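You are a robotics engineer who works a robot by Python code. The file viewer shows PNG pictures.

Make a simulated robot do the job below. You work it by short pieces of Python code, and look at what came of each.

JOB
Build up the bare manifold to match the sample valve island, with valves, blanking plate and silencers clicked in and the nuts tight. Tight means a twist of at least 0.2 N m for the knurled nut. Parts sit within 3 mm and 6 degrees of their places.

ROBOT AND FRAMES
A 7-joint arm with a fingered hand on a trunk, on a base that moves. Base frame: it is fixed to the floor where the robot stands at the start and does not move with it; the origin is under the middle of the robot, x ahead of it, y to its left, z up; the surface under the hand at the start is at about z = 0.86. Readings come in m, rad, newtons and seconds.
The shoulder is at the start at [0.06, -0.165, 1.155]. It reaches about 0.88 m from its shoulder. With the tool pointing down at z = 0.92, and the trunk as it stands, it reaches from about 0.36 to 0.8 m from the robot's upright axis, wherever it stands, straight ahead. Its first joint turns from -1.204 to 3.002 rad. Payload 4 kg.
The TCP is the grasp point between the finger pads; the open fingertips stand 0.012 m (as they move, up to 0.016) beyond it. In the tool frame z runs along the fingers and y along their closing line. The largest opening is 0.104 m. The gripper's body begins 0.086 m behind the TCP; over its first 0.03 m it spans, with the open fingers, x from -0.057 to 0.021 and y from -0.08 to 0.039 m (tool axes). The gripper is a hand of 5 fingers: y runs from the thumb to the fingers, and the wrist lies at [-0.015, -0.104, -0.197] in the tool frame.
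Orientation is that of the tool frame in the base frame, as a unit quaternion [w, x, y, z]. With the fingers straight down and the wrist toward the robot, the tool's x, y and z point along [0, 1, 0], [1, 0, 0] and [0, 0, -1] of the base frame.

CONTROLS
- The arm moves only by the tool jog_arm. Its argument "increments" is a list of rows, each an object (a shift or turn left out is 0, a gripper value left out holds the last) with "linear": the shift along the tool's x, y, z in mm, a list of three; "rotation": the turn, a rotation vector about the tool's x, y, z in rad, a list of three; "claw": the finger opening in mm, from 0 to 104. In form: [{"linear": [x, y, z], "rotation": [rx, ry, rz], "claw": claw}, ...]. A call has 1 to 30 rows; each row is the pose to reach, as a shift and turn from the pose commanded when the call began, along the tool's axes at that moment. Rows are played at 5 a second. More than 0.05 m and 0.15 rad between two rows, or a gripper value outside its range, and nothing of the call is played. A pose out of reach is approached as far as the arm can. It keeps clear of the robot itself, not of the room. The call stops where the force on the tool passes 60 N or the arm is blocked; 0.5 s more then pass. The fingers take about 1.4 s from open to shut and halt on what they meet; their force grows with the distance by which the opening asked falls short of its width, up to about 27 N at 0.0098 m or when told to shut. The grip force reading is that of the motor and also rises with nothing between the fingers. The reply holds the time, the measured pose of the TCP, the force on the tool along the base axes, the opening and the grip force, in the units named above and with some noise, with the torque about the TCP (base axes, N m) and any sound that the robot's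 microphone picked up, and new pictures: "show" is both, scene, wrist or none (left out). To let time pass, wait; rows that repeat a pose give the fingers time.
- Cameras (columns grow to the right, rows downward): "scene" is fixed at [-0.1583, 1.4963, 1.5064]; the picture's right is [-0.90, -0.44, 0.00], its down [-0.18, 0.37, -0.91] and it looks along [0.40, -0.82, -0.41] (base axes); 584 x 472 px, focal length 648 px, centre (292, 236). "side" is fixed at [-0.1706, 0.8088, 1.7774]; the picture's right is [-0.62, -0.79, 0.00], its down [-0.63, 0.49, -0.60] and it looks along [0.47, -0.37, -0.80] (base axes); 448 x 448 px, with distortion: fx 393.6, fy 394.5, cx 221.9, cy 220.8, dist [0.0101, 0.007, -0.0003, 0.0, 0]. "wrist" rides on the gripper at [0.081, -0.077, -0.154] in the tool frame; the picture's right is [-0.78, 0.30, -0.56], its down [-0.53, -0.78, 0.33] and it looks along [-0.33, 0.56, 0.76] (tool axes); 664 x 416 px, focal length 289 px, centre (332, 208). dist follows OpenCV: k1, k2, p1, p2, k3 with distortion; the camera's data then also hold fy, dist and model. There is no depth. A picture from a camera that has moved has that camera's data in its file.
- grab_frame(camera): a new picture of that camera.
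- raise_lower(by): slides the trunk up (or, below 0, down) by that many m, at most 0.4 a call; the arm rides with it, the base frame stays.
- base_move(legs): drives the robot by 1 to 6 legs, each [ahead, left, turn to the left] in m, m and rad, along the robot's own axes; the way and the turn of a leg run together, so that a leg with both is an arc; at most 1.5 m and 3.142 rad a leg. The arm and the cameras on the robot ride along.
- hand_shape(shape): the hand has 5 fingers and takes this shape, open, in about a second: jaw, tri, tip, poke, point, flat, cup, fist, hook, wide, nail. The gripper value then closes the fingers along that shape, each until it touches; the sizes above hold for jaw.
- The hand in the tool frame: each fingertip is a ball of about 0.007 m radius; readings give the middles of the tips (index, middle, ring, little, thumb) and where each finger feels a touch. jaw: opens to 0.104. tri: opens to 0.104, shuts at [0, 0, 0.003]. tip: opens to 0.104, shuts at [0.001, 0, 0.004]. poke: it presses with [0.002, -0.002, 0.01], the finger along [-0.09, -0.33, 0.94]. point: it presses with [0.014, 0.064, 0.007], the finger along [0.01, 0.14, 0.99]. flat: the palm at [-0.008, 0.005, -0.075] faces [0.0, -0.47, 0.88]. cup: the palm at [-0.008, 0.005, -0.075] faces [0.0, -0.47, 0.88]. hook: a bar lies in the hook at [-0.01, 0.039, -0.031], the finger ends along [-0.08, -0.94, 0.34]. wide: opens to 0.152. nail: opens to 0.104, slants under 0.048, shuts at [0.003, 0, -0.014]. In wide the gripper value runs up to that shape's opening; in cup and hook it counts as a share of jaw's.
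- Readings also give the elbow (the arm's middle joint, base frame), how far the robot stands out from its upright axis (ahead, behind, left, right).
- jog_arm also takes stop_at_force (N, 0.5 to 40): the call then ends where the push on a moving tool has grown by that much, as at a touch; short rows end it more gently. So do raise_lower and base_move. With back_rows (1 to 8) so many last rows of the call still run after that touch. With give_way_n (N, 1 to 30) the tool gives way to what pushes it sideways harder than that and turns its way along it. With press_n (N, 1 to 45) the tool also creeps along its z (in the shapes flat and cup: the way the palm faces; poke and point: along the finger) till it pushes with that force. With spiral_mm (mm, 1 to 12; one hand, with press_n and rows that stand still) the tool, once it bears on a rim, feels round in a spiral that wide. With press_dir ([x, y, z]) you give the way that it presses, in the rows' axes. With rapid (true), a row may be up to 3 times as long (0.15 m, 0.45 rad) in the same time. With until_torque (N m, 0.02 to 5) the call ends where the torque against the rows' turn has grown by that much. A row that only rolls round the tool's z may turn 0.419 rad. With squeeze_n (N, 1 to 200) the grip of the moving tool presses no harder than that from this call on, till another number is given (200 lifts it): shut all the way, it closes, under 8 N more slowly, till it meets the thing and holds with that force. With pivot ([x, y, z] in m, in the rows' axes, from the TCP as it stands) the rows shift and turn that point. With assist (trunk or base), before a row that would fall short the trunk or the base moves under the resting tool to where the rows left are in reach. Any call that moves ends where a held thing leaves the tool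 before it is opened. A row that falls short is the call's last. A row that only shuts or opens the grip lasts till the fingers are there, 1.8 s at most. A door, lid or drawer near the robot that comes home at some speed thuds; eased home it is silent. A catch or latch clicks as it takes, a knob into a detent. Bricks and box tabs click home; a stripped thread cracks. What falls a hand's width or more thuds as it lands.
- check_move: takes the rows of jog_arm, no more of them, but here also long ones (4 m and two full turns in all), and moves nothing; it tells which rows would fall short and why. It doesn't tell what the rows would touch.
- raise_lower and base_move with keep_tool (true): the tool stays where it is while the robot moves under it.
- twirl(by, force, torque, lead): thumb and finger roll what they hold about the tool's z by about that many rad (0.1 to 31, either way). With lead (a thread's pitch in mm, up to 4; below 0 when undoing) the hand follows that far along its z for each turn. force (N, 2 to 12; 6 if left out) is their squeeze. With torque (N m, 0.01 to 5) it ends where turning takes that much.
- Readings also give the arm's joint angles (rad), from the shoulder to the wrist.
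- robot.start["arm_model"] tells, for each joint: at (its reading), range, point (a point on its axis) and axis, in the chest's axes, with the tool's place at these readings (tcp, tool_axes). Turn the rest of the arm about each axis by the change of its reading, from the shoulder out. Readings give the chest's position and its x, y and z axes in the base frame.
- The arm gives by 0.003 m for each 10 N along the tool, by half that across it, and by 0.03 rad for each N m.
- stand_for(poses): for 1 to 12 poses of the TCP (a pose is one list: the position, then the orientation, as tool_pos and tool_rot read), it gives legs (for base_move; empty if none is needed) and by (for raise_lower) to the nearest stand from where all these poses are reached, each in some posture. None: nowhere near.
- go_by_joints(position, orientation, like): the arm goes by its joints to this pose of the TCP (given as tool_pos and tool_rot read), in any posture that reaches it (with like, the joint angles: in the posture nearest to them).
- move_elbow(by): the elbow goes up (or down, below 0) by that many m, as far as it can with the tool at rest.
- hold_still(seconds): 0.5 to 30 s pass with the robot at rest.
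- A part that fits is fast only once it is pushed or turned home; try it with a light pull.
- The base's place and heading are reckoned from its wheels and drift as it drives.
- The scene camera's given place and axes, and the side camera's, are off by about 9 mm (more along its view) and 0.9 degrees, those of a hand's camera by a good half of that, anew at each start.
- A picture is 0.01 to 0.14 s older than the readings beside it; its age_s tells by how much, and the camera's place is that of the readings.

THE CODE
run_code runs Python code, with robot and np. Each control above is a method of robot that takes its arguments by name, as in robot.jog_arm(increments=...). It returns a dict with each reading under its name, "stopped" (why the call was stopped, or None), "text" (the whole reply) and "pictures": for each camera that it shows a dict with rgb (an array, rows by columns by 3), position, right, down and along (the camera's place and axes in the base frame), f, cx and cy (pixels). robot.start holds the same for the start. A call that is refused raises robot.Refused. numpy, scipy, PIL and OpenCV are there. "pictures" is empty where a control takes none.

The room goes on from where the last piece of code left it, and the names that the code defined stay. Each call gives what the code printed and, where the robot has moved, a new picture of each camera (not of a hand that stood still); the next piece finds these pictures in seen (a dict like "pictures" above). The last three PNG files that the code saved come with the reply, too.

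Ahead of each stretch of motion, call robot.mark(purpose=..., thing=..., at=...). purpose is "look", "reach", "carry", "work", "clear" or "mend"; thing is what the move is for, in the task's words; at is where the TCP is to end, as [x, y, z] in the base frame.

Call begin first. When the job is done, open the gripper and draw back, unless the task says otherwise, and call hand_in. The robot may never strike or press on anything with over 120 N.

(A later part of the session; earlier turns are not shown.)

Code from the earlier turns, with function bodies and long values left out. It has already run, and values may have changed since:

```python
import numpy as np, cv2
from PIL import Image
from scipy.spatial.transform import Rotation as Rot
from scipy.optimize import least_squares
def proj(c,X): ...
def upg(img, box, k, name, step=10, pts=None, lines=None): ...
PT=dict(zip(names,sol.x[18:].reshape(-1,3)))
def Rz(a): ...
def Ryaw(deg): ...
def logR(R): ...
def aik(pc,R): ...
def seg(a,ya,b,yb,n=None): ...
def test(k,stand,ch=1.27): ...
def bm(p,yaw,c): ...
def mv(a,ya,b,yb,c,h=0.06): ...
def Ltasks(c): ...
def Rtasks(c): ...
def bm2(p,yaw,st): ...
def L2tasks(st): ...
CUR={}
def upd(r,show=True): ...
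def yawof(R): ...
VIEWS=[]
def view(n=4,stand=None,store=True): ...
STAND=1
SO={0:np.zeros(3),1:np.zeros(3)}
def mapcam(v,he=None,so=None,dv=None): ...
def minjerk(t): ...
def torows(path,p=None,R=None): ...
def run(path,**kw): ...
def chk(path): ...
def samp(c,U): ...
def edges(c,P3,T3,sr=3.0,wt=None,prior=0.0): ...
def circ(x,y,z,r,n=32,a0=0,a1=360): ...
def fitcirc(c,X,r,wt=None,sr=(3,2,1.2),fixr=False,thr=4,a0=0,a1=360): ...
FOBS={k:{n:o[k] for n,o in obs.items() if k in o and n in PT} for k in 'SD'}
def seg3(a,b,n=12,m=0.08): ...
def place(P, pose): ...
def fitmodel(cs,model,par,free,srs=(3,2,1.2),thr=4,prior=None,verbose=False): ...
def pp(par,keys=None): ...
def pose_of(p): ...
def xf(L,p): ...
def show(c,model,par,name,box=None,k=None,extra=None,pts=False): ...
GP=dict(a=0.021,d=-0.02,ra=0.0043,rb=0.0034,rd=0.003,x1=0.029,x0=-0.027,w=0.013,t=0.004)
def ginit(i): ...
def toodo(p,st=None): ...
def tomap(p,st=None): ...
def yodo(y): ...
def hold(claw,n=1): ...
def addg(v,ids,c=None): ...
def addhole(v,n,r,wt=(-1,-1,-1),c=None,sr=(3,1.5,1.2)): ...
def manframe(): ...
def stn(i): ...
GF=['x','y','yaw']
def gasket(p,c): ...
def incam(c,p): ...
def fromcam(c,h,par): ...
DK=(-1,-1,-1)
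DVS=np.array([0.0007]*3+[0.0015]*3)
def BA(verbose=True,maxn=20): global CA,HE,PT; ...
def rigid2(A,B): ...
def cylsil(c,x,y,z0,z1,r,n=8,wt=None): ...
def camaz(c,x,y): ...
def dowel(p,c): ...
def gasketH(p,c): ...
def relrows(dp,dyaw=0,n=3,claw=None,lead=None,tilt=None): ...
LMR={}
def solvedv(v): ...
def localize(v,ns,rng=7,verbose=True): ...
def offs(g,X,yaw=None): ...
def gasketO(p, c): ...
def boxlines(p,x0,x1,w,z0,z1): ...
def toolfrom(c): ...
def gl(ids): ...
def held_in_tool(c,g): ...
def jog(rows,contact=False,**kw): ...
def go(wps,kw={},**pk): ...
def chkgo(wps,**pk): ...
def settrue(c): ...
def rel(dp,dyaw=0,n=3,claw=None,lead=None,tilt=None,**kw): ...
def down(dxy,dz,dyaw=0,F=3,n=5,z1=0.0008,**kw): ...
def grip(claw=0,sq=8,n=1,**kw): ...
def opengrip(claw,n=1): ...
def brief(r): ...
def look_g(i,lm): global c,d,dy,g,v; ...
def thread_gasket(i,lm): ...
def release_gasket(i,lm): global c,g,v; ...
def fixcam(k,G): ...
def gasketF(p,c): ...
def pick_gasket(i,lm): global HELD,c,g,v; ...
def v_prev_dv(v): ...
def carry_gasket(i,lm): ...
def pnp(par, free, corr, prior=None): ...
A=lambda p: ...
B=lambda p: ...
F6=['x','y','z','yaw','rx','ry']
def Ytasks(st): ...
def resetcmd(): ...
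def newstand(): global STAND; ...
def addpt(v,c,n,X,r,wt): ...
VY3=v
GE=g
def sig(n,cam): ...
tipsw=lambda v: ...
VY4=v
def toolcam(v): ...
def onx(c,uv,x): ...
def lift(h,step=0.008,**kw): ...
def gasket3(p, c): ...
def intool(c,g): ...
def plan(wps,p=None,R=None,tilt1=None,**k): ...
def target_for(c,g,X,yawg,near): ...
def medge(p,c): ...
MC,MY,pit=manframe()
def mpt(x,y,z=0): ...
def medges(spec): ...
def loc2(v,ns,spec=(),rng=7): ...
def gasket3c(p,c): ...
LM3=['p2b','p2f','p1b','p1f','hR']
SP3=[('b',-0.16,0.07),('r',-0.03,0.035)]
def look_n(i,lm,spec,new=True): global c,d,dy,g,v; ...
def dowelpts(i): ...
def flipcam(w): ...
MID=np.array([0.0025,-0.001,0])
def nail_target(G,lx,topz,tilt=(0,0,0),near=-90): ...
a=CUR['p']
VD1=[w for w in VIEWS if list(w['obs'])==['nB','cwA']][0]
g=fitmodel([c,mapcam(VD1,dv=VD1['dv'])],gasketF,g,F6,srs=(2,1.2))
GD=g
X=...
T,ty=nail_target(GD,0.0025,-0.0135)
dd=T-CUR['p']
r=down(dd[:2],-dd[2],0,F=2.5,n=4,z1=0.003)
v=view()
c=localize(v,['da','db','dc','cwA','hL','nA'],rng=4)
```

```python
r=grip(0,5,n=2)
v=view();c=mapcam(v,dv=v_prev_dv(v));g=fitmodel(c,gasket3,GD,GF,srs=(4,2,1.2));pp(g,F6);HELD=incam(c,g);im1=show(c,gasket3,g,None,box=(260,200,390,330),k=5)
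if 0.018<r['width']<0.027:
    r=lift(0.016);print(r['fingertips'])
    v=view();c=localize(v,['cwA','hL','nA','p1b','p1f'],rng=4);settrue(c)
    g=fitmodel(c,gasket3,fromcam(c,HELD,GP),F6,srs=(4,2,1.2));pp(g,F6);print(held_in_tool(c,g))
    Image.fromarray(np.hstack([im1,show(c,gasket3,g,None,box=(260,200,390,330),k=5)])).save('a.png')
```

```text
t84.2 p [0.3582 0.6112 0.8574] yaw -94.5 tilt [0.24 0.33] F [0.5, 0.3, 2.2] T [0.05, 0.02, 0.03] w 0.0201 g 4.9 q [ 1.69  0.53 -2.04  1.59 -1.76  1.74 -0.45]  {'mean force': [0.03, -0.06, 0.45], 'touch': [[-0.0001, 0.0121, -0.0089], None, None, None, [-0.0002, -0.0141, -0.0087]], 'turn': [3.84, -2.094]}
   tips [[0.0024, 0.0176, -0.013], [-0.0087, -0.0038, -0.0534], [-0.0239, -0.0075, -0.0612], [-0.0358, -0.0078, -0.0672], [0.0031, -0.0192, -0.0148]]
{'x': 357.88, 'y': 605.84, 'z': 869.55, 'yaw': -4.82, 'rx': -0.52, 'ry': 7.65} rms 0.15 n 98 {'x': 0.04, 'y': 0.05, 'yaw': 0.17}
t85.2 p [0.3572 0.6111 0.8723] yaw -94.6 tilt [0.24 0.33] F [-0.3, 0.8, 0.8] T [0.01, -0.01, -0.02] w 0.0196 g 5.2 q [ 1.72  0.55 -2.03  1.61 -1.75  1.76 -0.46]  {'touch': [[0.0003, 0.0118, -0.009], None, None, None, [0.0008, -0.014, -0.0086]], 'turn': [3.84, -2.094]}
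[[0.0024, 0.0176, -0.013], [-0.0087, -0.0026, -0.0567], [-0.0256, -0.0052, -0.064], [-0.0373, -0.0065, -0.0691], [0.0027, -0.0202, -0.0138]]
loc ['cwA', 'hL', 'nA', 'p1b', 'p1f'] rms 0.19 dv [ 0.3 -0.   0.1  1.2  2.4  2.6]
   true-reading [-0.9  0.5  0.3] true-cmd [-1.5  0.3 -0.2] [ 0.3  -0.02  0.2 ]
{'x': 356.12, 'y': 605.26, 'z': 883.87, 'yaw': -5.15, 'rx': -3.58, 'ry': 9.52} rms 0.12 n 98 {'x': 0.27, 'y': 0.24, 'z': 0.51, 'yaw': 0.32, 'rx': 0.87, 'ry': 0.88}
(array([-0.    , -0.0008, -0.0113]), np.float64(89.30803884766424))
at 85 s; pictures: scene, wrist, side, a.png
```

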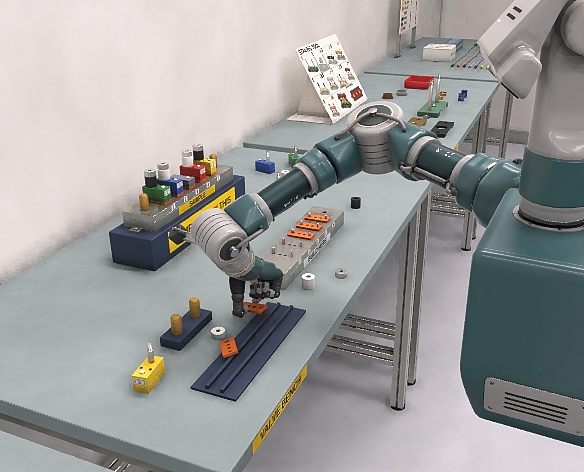

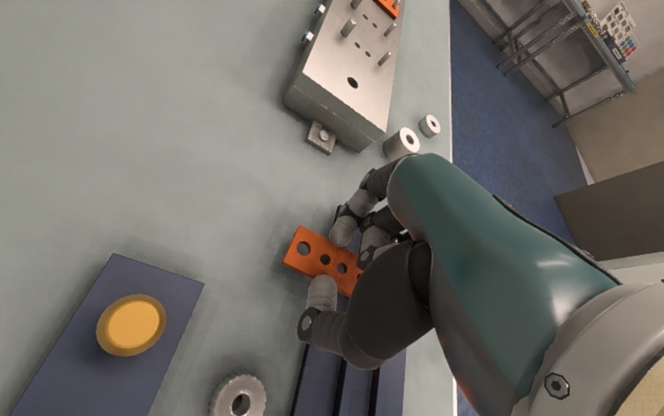

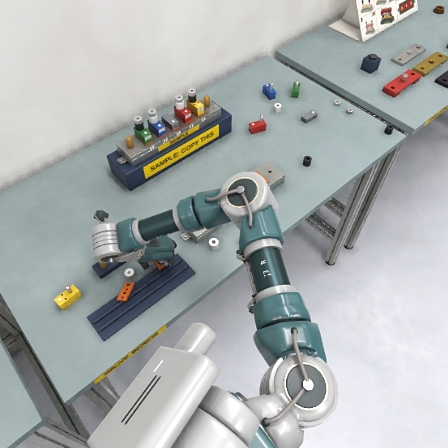

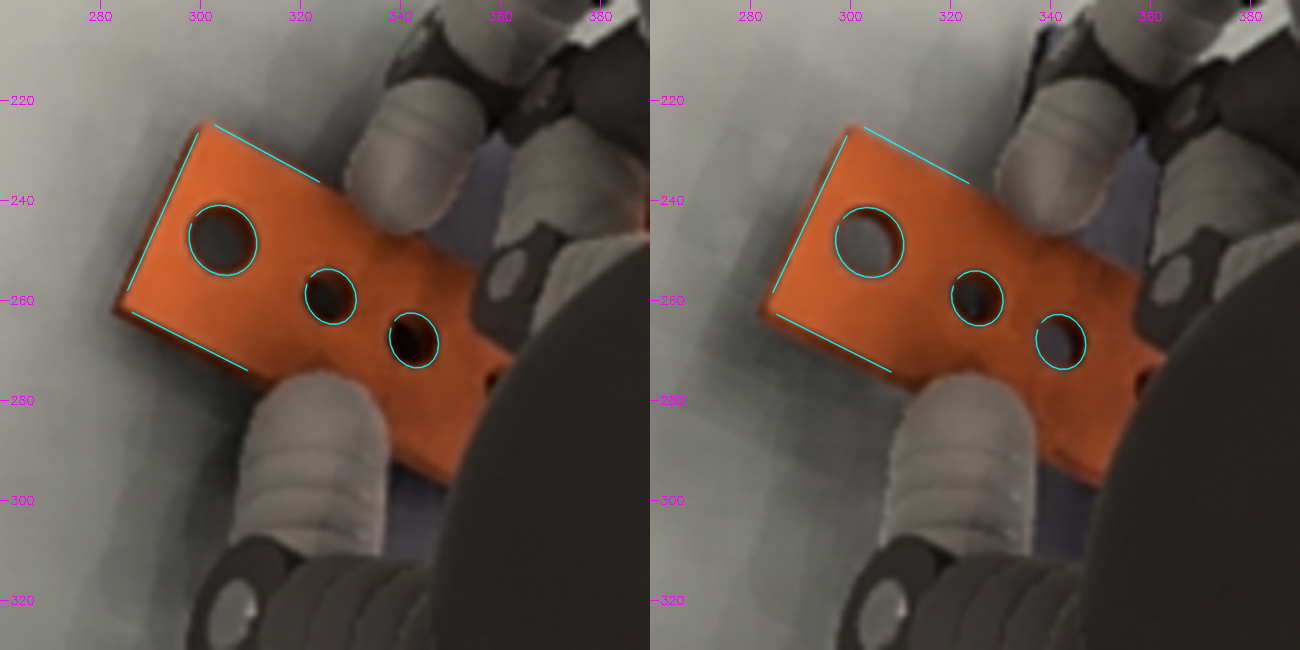

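```python
g0=fromcam(c,HELD,GP)
g=fitmodel(c,gasket3,g0,F6,srs=(2,1.2),prior={'z':(g0['z']-0.0004,0.0004),'rx':(g0['rx']-0.01,0.012),'ry':(g0['ry'],0.012)});pp(g,F6);HELD=incam(c,g)
T,ty,tl=target_for(c,g,stn(2)+[0,0,0.0235],MY,-88);print(T,ty,np.degrees(tl))
robot.mark(purpose='carry',thing='gasket',at=[float(T[0]),float(T[1]),float(T[2]-0.018)])
a=CUR['p'];wp=[(np.r_[a[:2]+(T-a)[:2]*0.1,0.924],ty),(np.r_[T[:2],0.926],ty),(T,ty)]
r=go(wp,tilt1=tl,blend=0.025,acc=0.010,vmax=0.03)
SP2=[('b',-0.16,0.11),('r',-0.03,0.035)]
look_n(2,LM3,SP2)
show(c,gasket3,g,'a.png',box=(240,180,400,380),k=5,extra=dowelpts(2)+dowelpts(1)+dowelpts(3))
```

```text
{'x': 356.64, 'y': 605.71, 'z': 884.85, 'yaw': -4.72, 'rx': -2.02, 'ry': 8.07} rms 0.15 n 101 {'x': 0.19, 'y': 0.16, 'z': 0.35, 'yaw': 0.24, 'rx': 0.64, 'ry': 0.52}
[0.3915 0.3713 0.9075] -87.20532568209643 [ 2.7393 -7.9915 -0.1665]
t88.1 p [0.3925 0.3689 0.9074] yaw -87.1 tilt [7.93 3.05] F [0.3, -0.5, 0.2] T [0.01, -0.02, 0.0] w 0.0199 g 4.4 q [ 1.85  1.03 -2.11  1.54 -2.03  1.44 -1.  ]  {'touch': [[-0.0001, 0.0122, -0.0091], None, None, None, [-0.0006, -0.0146, -0.008]], 'turn': [1.745, -1.396]}
   err mm [ 1.  -2.4 -0.1]
   edges n 37 med 0.11 loc ['p1b', 'p1f', 'hR'] rms 0.10 dv [-1.5  1.  -0.3 -1.4 -0.2 -0.9]
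   slip chroma [0.31 0.4 ] 0.82 red [ 0.11 -0.01] 0.6
   off mm [ 0.55 -0.74 22.8 ] yaw 0.62 tilt [ 0.2 -0. ] rms 0.32 n 98
at 88 s; pictures: scene, wrist, side, a.png
```

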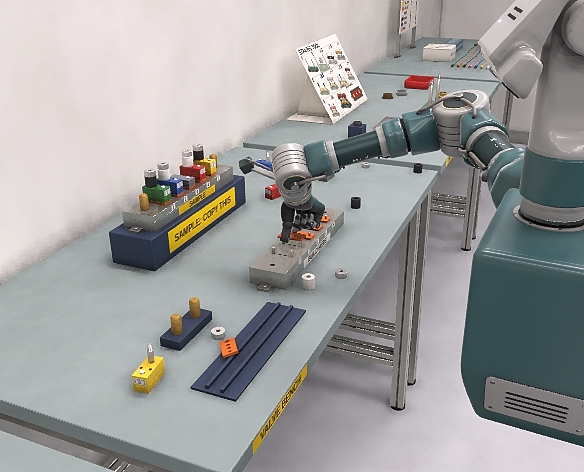

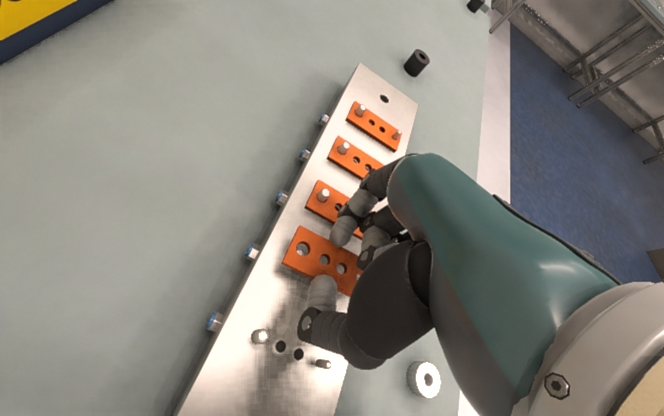

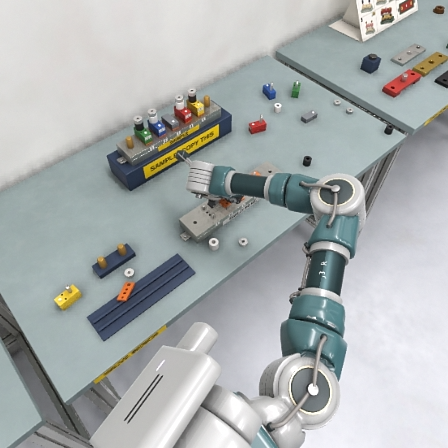

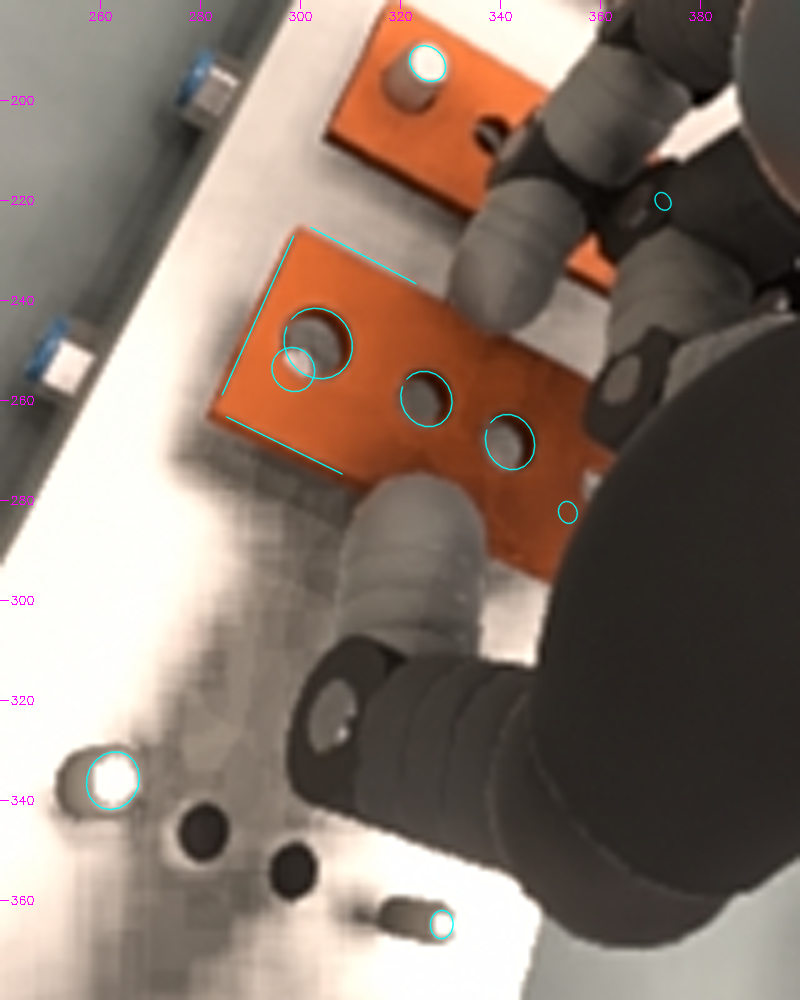

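```python
r=down([-0.0003,0.0005],0.021,-0.2,F=2.5,n=8);look_n(2,LM3,SP2)
show(c,gasket3,g,'a.png',box=(270,210,380,310),k=9,extra=dowelpts(2))
```

```text
t90.4 p [0.3927 0.3716 0.892 ] yaw -87.3 tilt [7.94 2.92] F [1.0, 1.1, 1.9] T [-0.06, -0.02, 0.01] w 0.0198 g 5.5 q [ 1.82  1.03 -2.11  1.53 -2.04  1.42 -0.98] STOP:stopped in row 9: the force on the tool changed by as much as was asked; the commanded pose now lies on the row's line, as far along as the tool got {'touch': [[0.0005, 0.0126, -0.0087], None, None, None, [-0.0015, -0.0144, -0.0076]], 'turn': [1.745, -1.396]}
   asked [ -0.3   0.5 -21. ] moved [  0.2   2.7 -15.4]
   edges n 37 med 0.11 loc ['p1b', 'p1f', 'hR'] rms 0.07 dv [-0.5  0.6 -0.8 -1.2 -0.3  0.6]
   slip chroma [ 0.07 -0.51] 1.87 red [-0.26 -0.61] 0.9
   off mm [-0.4   0.51  6.94] yaw 0.49 tilt [0. 0.] rms 0.43 n 90
at 90 s; pictures: scene, wrist, side, a.png
```

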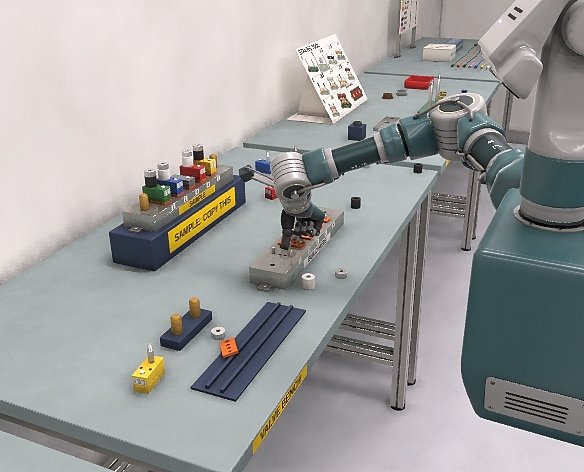

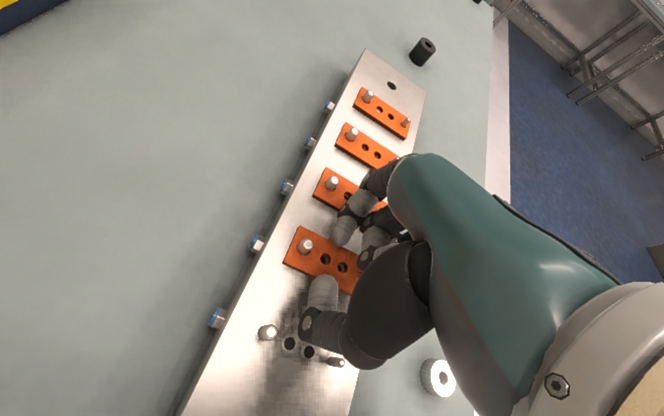

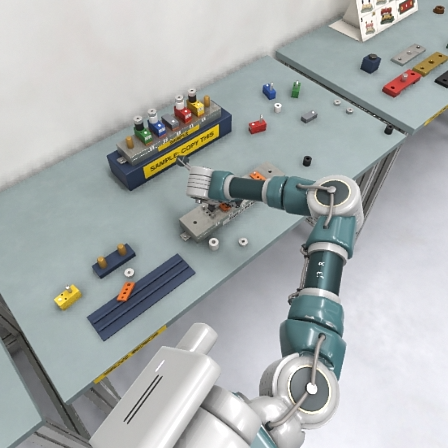

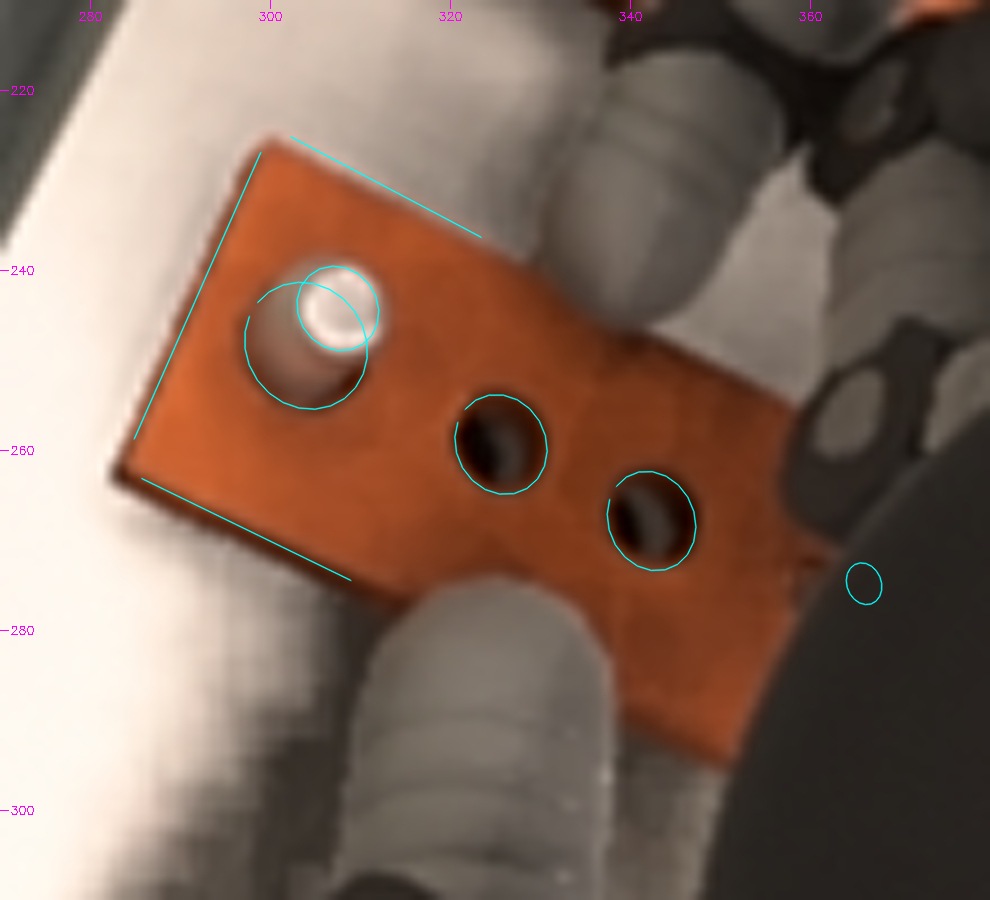

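```python
robot.mark(purpose='clear',thing='gasket',at=[float(x) for x in CUR['p']+[0,0,0.03]])
opengrip(34);v=view();c=loc2(v,LM3,SP2);settrue(c)
X=stn(2);show(c,gasket,dict(GP,x=X[0],y=X[1],z=X[2]+0.0048,yaw=MY),'b.png',extra=boxlines(dict(x=X[0],y=X[1],z=X[2],yaw=MY),-0.027,0.029,0.013,0,0.0048),k=5)
g=fitmodel([mapcam(w,dv=w['dv']) for w in(VY3,VY4)],gasketF,GE,F6,srs=(3,2,1.2));pp(g,F6);GE=g
def nail_target2(G,lx,topz,keep=5):
    X=place(np.array([[lx,0,0]]),pose_of(G))[0][0]
    Rg=place(np.zeros((1,3)),pose_of(dict(G,ry=G['ry']-np.radians(keep))))[1]
    R=Rz(-SO[STAND][2])@Rg@Ryaw(-90);y=yawof(R);return toodo(X)-R@(MID+[0,0,topz]),y,logR(R@Ryaw(y).T),R
T,ty,tl,RT=nail_target2(GE,0.002,-0.0125);print(T,ty,np.degrees(tl))
robot.mark(purpose='mend',thing='fallen gasket',at=[float(x) for x in T])
a=CUR['p'];H=T-RT[:,2]*0.018
wp=[(np.r_[a[:2],0.925],yawof(CUR['R']),34),(T-RT[:,2]*0.052,ty,38),(H,ty,38)]
chkgo(wp,tilt1=tl,blend=0.02)
```

```text
t91.9 p [0.3924 0.3712 0.892 ] yaw -87.4 tilt [7.94 2.91] F [0.0, 0.2, 1.4] T [-0.06, 0.01, -0.01] w 0.0379 g 0.0 q [ 1.82  1.03 -2.11  1.53 -2.04  1.42 -0.98]  {'mean force': [0.21, 0.79, 1.35], 'touch': [[-0.0001, 0.0367, -0.0108], None, None, None, None], 'turn': [1.745, -1.396]}
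   edges n 37 med 0.14 loc ['p1b', 'hR'] rms 0.13 dv [-0.6  1.5  0.4 -3.8 -0.2  0.8]
   true-reading [-1.6  0.5 -0.8] true-cmd [-1.8  0.2 -0.8] [ 0.11  0.04 -0.08]
{'x': 337.98, 'y': 719.09, 'z': 872.84, 'yaw': -50.62, 'rx': -13.04, 'ry': 9.48} rms 0.27 n 275 {'x': 0.04, 'y': 0.05, 'z': 0.08, 'yaw': 0.14, 'rx': 0.37, 'ry': 0.12}
[0.3343 0.7248 0.8608] -140.06106730695754 [-4.8773 12.8986 -0.5185]
14 every row is in reach
fingertips at the last pose, as now bent (base frame): [[0.322, 0.71, 0.897], [0.346, 0.74, 0.923], [0.34, 0.754, 0.934], [0.336, 0.765, 0.94], [0.361, 0.742, 0.885]]
at 92 s; pictures: scene, wrist, side, b.png
```

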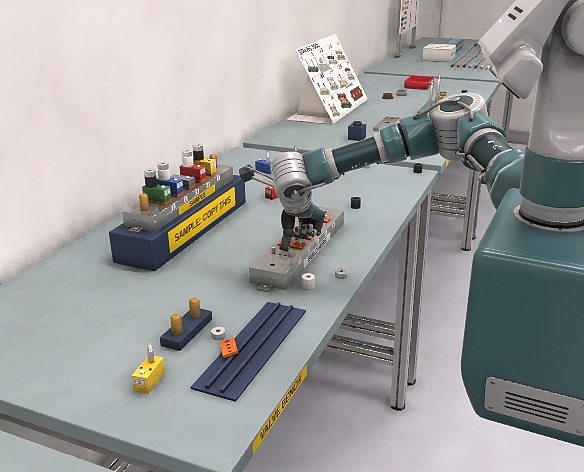

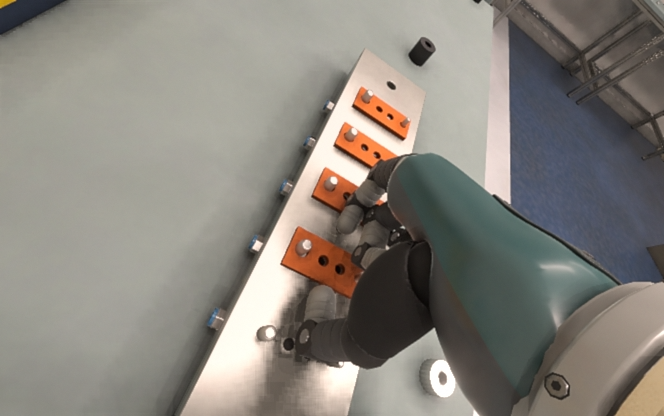

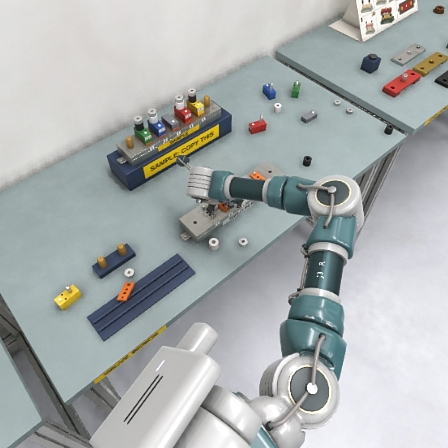

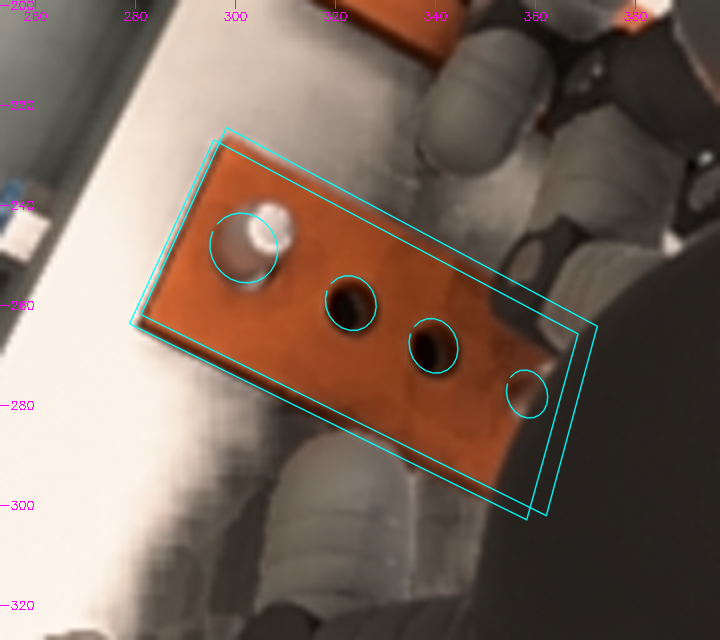

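```python
CUR['claw']=38
wp=[(np.r_[a[:2],0.925],yawof(CUR['R']),38),(T-RT[:,2]*0.052,ty,38),(H,ty,38)]
r=go(wp,tilt1=tl,blend=0.02)
for k,x in zip('abcd',(0.021,0.006,-0.006,-0.02)): print(PT['e'+k]-place(np.array([[x,0,0]]),pose_of(GE))[0][0])
v=view();c=localize(v,['ea','eb','ec','ed','nB'],rng=5);settrue(c)
g=fitmodel(c,gasket3,GE,GF);pp(g,F6);print(intool(c,g))
show(c,gasket3,g,'a.png',box=(220,150,410,370),k=4)
```

```text
t95.2 p [0.3383 0.727  0.879 ] yaw -139.7 tilt [-12.7   -4.86] F [-0.5, 0.6, -0.6] T [0.01, 0.02, -0.01] w 0.037 g 0.1 q [ 1.68  0.02 -2.27  0.9  -0.94  1.99 -0.02]  {'turn': [2.793, -3.142]}
   err mm [0.  0.7 0.7]
[-0.0002  0.0002  0.0004]
[-0.0002  0.0002  0.0004]
[-0.0002  0.      0.0004]
[-0.     -0.0001  0.0001]
Traceback (most recent call last):
  File "code27", line 40, in localize
    e=solvedv(v);c=mapcam(v,dv=v['dv'])
  File "code27", line 22, in solvedv
    so=least_squares(f,v.get('dv',np.zeros(6)),x_scale=1e-3,loss='soft_l1',f_scale=2);v['dv']=so.x
  File "code27", line 21, in <lambda>
    f=lambda d:np.r_[d/DVS/1.5,((proj(mapcam(v,dv=d),X)-U)/0.15).ravel()]
                                 ~~~~^^^^^^^^^^^^^^^^^^
  File "code3", line 10, in proj
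    q=(X-c['position'])@R
       ~^~~~~~~~~~~~~~
ValueError: operands could not be broadcast together with shapes (1,0) (3,)
at 95 s; pictures: scene, wrist, side
```

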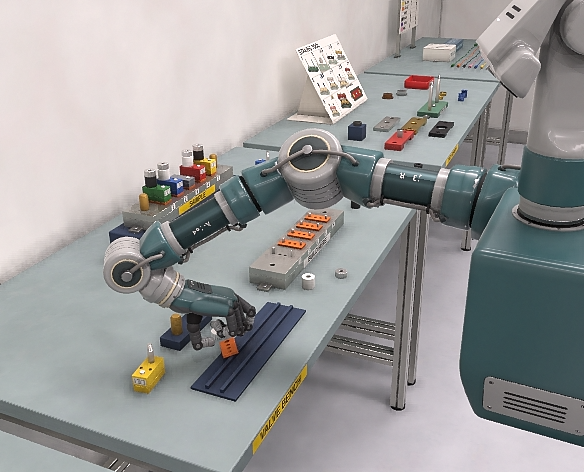

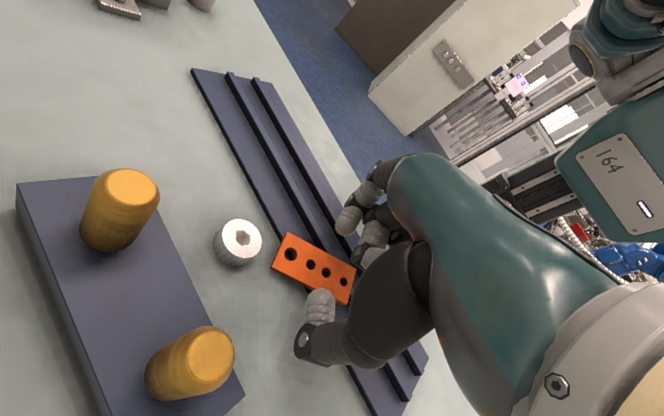

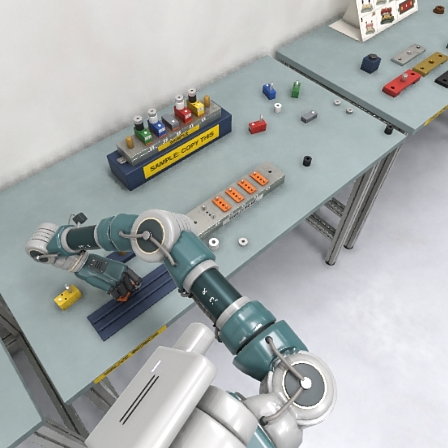

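```python
def solvedv(v):
    ns=list(v['obs'])
    if not ns: v['dv']=np.zeros(6);return np.nan
    X=np.array([PT[n] for n in ns]);U=np.array([v['obs'][n] for n in ns])
    f=lambda d:np.r_[d/DVS/1.5,((proj(mapcam(v,dv=d),X)-U)/0.15).ravel()]
    so=least_squares(f,v.get('dv',np.zeros(6)),x_scale=1e-3,loss='soft_l1',f_scale=2);v['dv']=so.x
    return np.sqrt(np.mean(so.fun[6:]**2))*0.15
v['obs']={};c=mapcam(v)
def locE(v):
    c=mapcam(v);g=fitmodel(c,gasket3,GE,GF,srs=(5,3,2,1.2));pp(g,F6)
    for k,x in zip('abc',(0.021,0.006,-0.006)): v['obs']['e'+k]=proj(c,place(np.array([[x,0,0]]),pose_of(g))[0])[0];PT['e'+k]=place(np.array([[x,0,0]]),pose_of(GE))[0][0]
    solvedv(v);c=mapcam(v,dv=v['dv'])
    f=fitcirc(c,PT['nB'],0.004,wt=DK);print(f and (f[0]-PT['nB'],f[1:]))
    if f and f[2]<0.4 and np.linalg.norm(f[0]-PT['nB'])<0.002: v['obs']['nB']=proj(c,f[0])[0]
    print(solvedv(v),v['dv']*1000);return mapcam(v,dv=v['dv'])
c=locE(v);settrue(c);print(intool(c,GE));print(T-CUR['p'],RT[:,2]*0.018)
show(c,gasket3,GE,'a.png',box=(200,170,410,370),k=5)
print(robot.check_move(increments=[{'linear':[0,0,18]}])['text'])
```

```text
{'x': 337.89, 'y': 719.22, 'z': 872.84, 'yaw': -50.24, 'rx': -13.04, 'ry': 9.48} rms 0.17 n 98 {'x': 0.05, 'y': 0.05, 'yaw': 0.19}
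(array([ 0.    , -0.0001,  0.    ]), (np.float64(0.004483820320579936), np.float64(0.30003700254797805), np.float64(0.96875)))
0.05770214614666366 [-0.0397 -0.1533 -0.1013 -0.3731 -0.066  -0.2915]
   true-reading [-0.4 -0.5 -0.8] true-cmd [-0.4 -0.1 -0.3] [ 0.1  -0.17  0.18]
(array([ 0.0008, -0.0011,  0.0052]), array([[ 0.9961, -0.0056,  0.0881],
       [-0.0053, -1.    , -0.0036],
       [ 0.0881,  0.0031, -0.9961]]))
[-0.0037 -0.0016 -0.0174] [-0.004  -0.0015 -0.0175]
every row is in reach
fingertips at the last pose, as now bent (base frame): [[0.318, 0.709, 0.879], [0.342, 0.738, 0.906], [0.336, 0.753, 0.914], [0.332, 0.764, 0.921], [0.359, 0.741, 0.868]]
at 95 s; pictures: scene, wrist, side, a.png
```

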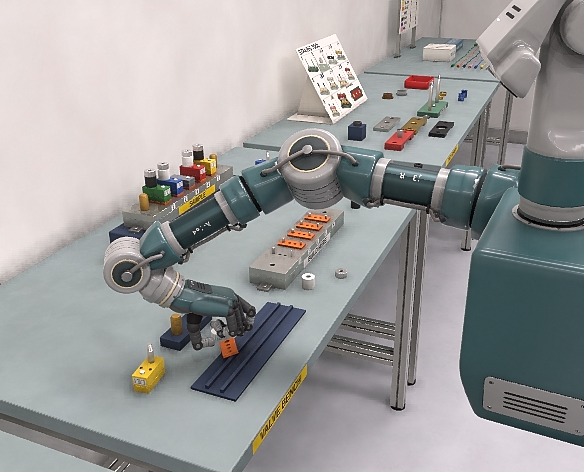

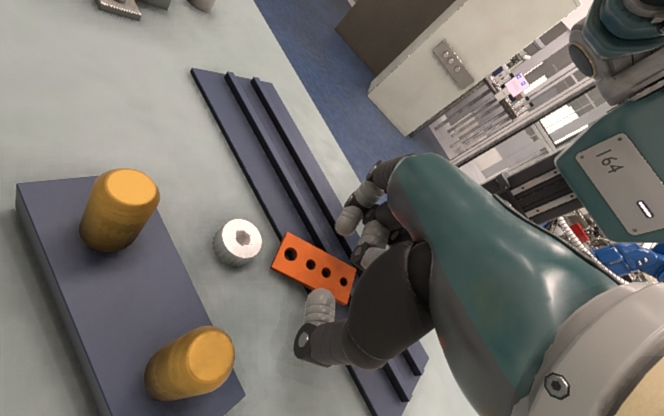

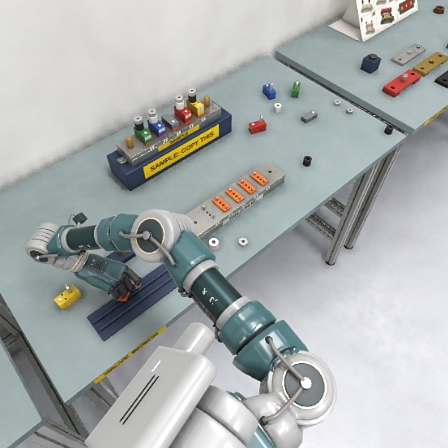

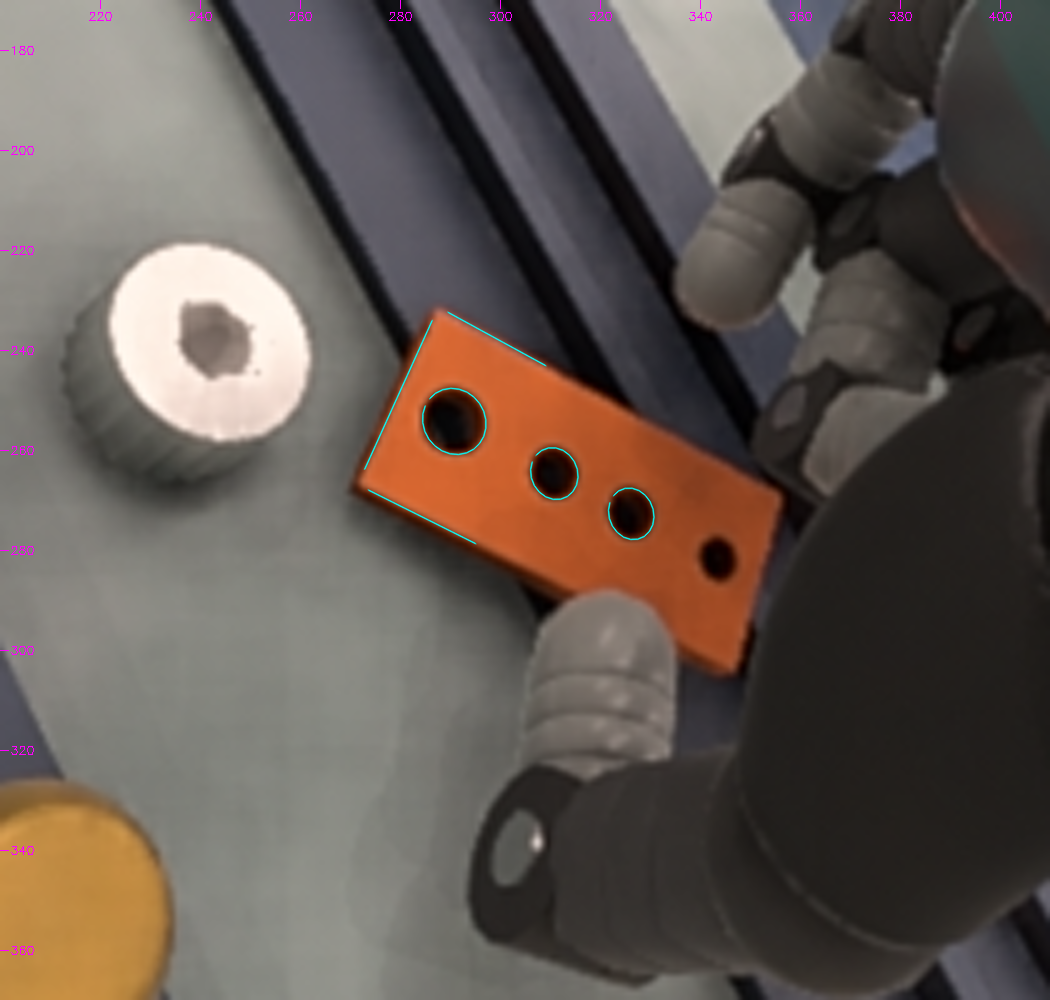

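```python
rows=[{'linear':[1.3,0,z]} for z in(4,8,12,15,17.7)]
r=jog(rows,stop_at_force=2.5)
v=view();c=locE(v);settrue(c);print(intool(c,GE)[0],r['fingertips'])
upg(v['rgb'],(250,180,410,370),5,'a.png',step=20)
```

```text
t97.1 p [0.3367 0.7244 0.861 ] yaw -139.7 tilt [-12.8   -4.81] F [0.9, 0.1, 1.0] T [0.0, 0.01, 0.0] w 0.0377 g 0.0 q [ 1.65  0.02 -2.27  0.9  -0.96  1.97 -0.02]  {'touch': [[0.0047, 0.0229, -0.0053], None, None, None, None], 'turn': [2.793, -3.142]}
{'x': 337.37, 'y': 718.45, 'z': 872.84, 'yaw': -50.33, 'rx': -13.04, 'ry': 9.48} rms 0.14 n 98 {'x': 0.05, 'y': 0.04, 'yaw': 0.17}
(array([-0.0001,  0.    ,  0.    ]), (np.float64(0.004409849601116054), np.float64(0.2919178890653683), np.float64(1.0)))
0.039824952974034336 [ 0.7157  0.6156  0.1132 -0.3192  0.0004 -0.5535]
   true-reading [-1.5  0.3 -0.2] true-cmd [-0.3  0.6 -0.3] [ 0.06 -0.11  0.21]
[-0.0001 -0.0004 -0.0125] [[0.0014, 0.0263, -0.014], [-0.009, -0.0041, -0.0467], [-0.0247, -0.0073, -0.0549], [-0.0359, -0.0099, -0.062], [0.0014, -0.0264, -0.0143]]
at 97 s; pictures: scene, wrist, side, a.png
```

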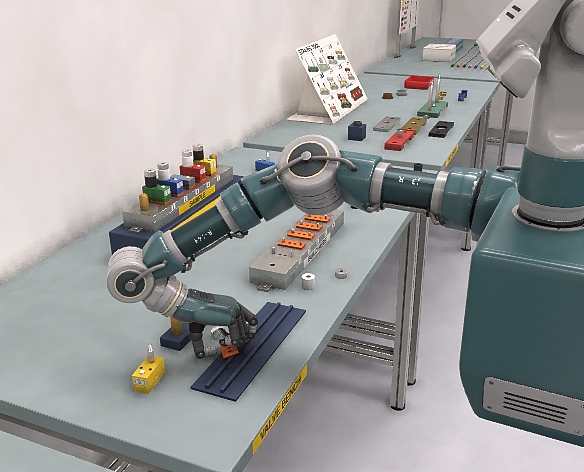

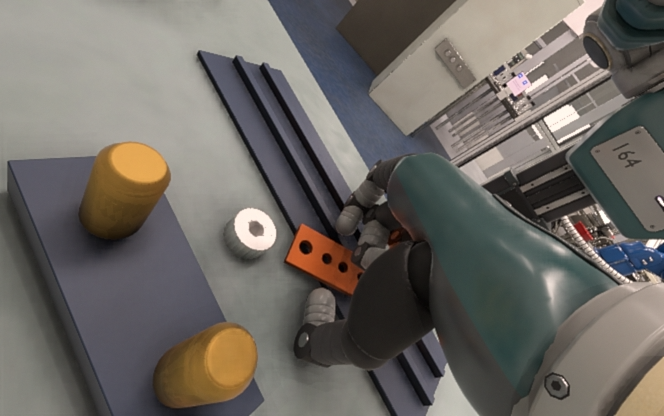

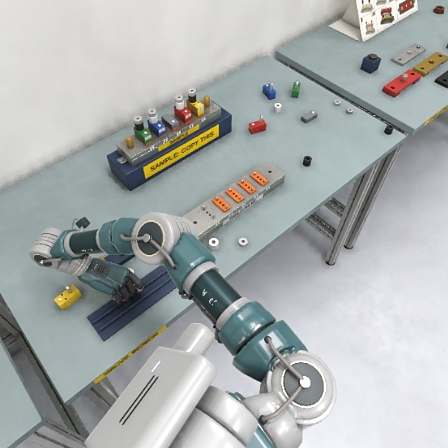

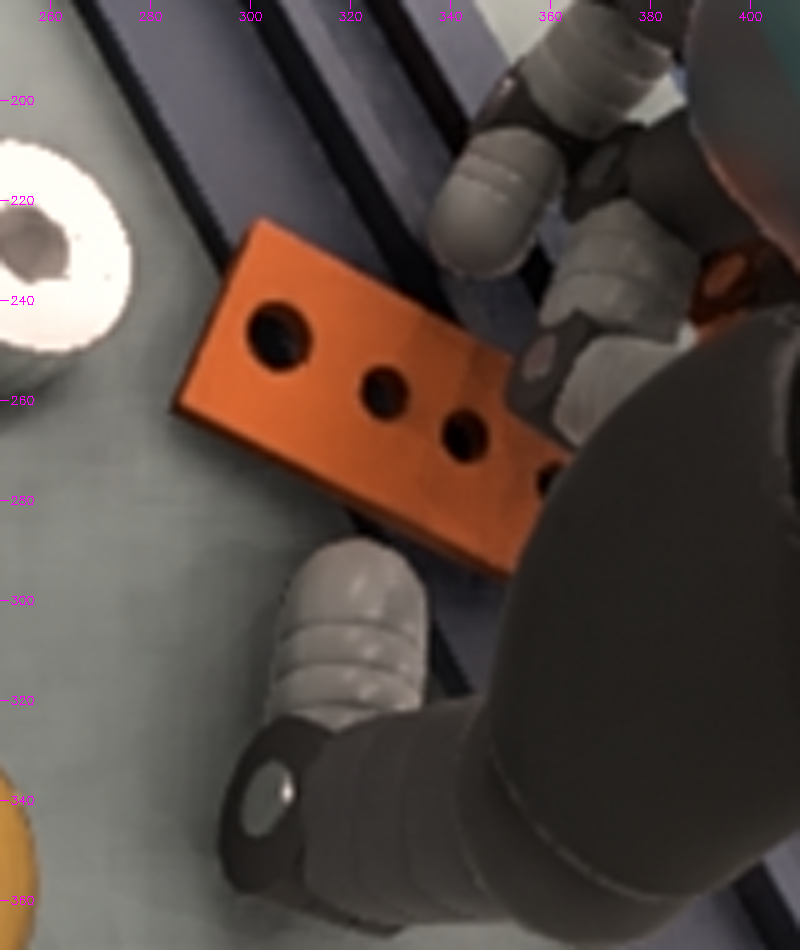

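```python
r=grip(0,5,n=2)
v=view();c=mapcam(v,dv=v_prev_dv(v));g=fitmodel(c,gasket3,GE,GF,srs=(4,2,1.2));pp(g,F6);HELD=incam(c,g);im1=show(c,gasket3,g,'a.png',box=(260,200,390,330),k=5)
if 0.018<r['width']<0.0225:
    r=lift(0.016);print(r['fingertips'])
    v=view();c=mapcam(v);g0=fromcam(c,HELD,GP)
    g=fitmodel(c,gasket3,g0,F6,srs=(4,2,1.2));pp(g0,F6);pp(g,F6);print(intool(c,g))
    Image.fromarray(np.hstack([im1,show(c,gasket3,g,None,box=(260,200,390,330),k=5)])).save('a.png')
```

```text
t98.8 p [0.3368 0.7244 0.8615] yaw -139.8 tilt [-12.76  -4.69] F [1.3, 0.4, 2.8] T [0.02, 0.02, 0.02] w 0.0199 g 4.8 q [ 1.65  0.03 -2.27  0.9  -0.96  1.97 -0.02]  {'mean force': [0.17, 0.32, 0.87], 'touch': [[0.0, 0.0122, -0.0086], None, None, None, [0.0012, -0.0135, -0.0094]], 'turn': [2.793, -3.142]}
   tips [[0.0026, 0.0175, -0.0125], [-0.0085, -0.0042, -0.0528], [-0.0262, -0.0066, -0.0601], [-0.0362, -0.0076, -0.0666], [0.0036, -0.02, -0.0144]]
{'x': 338.82, 'y': 719.28, 'z': 872.84, 'yaw': -50.65, 'rx': -13.04, 'ry': 9.48} rms 0.21 n 98 {'x': 0.05, 'y': 0.04, 'yaw': 0.19}
t99.7 p [0.3349 0.7243 0.8769] yaw -139.7 tilt [-12.8   -4.81] F [0.9, -0.2, 0.4] T [-0.02, 0.02, -0.01] w 0.0192 g 4.7 q [ 1.68  0.04 -2.26  0.93 -0.95  1.98 -0.  ]  {'touch': [[-0.0007, 0.0124, -0.008], None, None, None, [-0.0003, -0.014, -0.0083]], 'turn': [2.793, -3.142]}
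[[0.0026, 0.0175, -0.0125], [-0.0079, -0.0034, -0.0575], [-0.0258, -0.0066, -0.0633], [-0.0365, -0.006, -0.069], [0.0029, -0.0193, -0.0154]]
{'x': 338.4, 'y': 717.23, 'z': 889.13, 'yaw': -51.59, 'rx': -13.11, 'ry': 9.38} rms 0.00 n 0 {}
{'x': 337.44, 'y': 716.84, 'z': 887.77, 'yaw': -51.35, 'rx': -13.04, 'ry': 12.12} rms 0.11 n 98 {'x': 0.47, 'y': 0.04, 'z': 0.43, 'yaw': 0.38, 'rx': 0.73, 'ry': 0.68}
(array([ 0.0001, -0.0005, -0.0111]), array([[ 0.9906,  0.0044,  0.1364],
       [ 0.0045, -1.    , -0.0001],
       [ 0.1364,  0.0008, -0.9907]]))
at 100 s; pictures: scene, wrist, side, a.png
```

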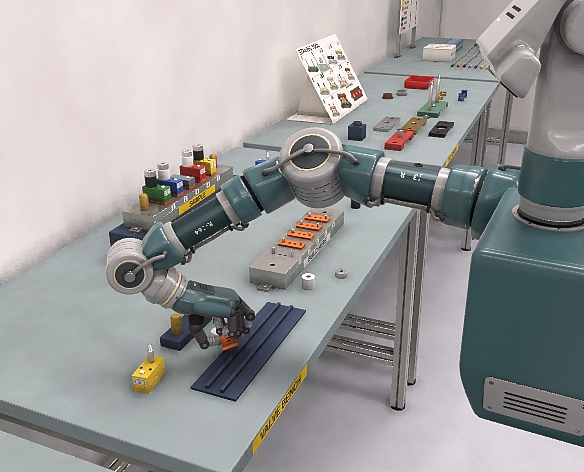

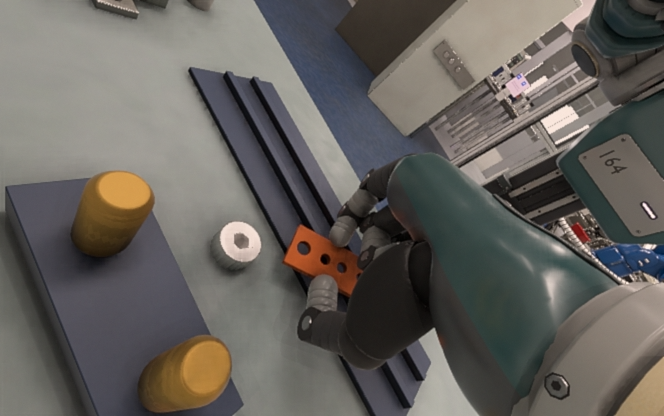

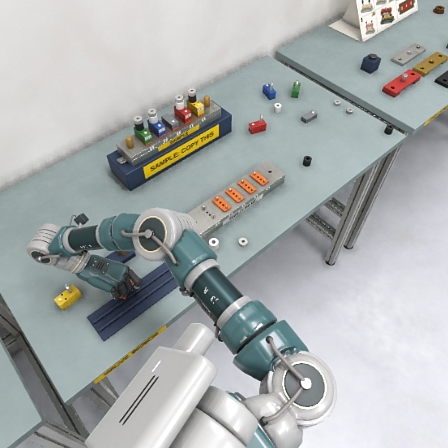

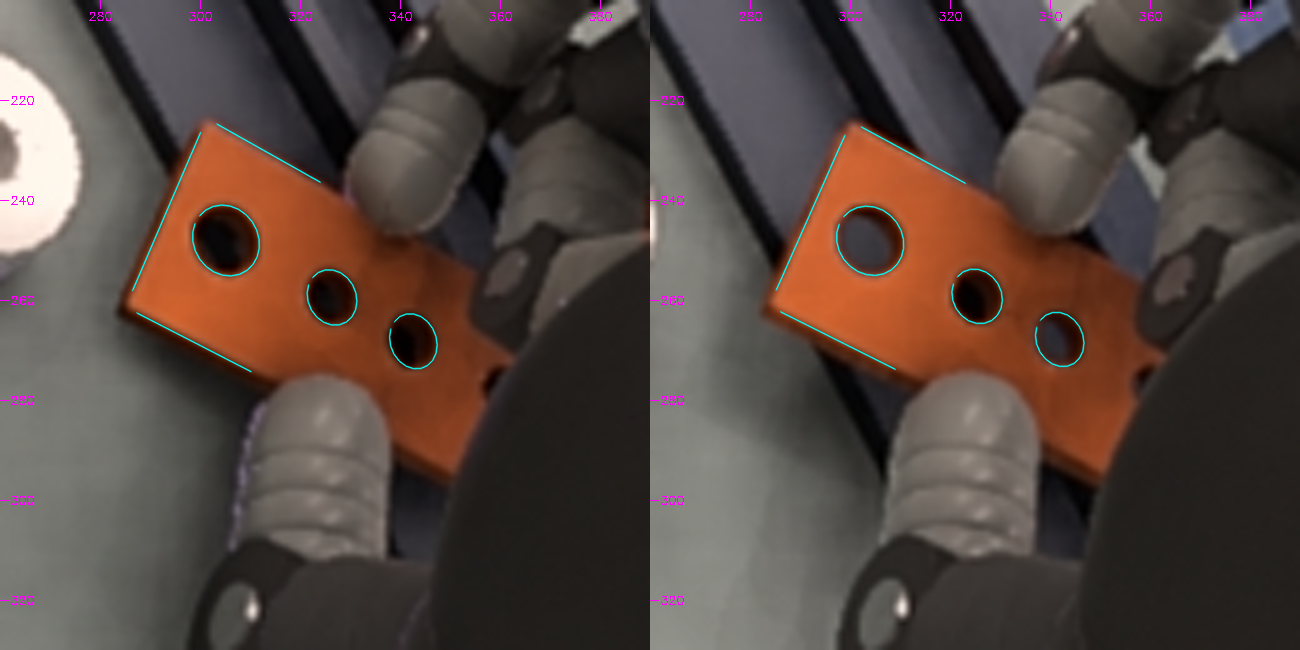

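```python
g=fitmodel(c,gasket3,g,F6,srs=(2,1.2),prior={'z':(g['z']+0.0004,0.0005),'ry':(g['ry']-0.012,0.012)});HELD=incam(c,g)
T,ty,tl=target_for(c,g,stn(1)+[0,0,0.0235],MY,-88);print(T,ty,np.degrees(tl))
robot.mark(purpose='carry',thing='gasket',at=[float(T[0]),float(T[1]),float(T[2]-0.018)])
a=CUR['p'];y0=yawof(CUR['R']);wp=[(np.r_[a[:2]+(T-a)[:2]*0.12,0.92],y0+12),(np.r_[T[:2],0.926],ty),(T,ty)]
r=go(wp,tilt1=tl,blend=0.025,acc=0.010,vmax=0.03,wmax=0.1)
for k in 'SD': FOBS[k].pop('hL',None) if k=='S' else None
v=view();c=localize(v,['hL','hR','cwA','cbA'] if 'cbA' in LMR else ['hL','hR','cwA'])
upg(v['rgb'],(200,60,440,410),3,'b.png',pts=proj(c,[PT[n] for n in('hL','hR','cwA','mFL','mBL')]),step=20)
```

```text
[0.3895 0.4214 0.9084] -87.57084129193538 [ 0.0283 -7.4149  0.0185]
t103.3 p [0.3892 0.4192 0.9082] yaw -87.7 tilt [ 7.44 -0.19] F [0.5, 0.1, -0.1] T [-0.01, -0.01, -0.02] w 0.0192 g 5.3 q [ 1.87  0.94 -2.15  1.62 -2.01  1.52 -0.85]  {'touch': [[-0.0001, 0.0113, -0.0095], None, None, None, [-0.0003, -0.0147, -0.0081]], 'turn': [4.363, -1.571]}
   err mm [-0.3 -2.2 -0.2]
loc ['hL', 'hR', 'cwA'] rms 0.05 dv [-1.1  0.  -0.8 -1.  -0.9  2.4]
at 103 s; pictures: scene, wrist, side, b.png
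```

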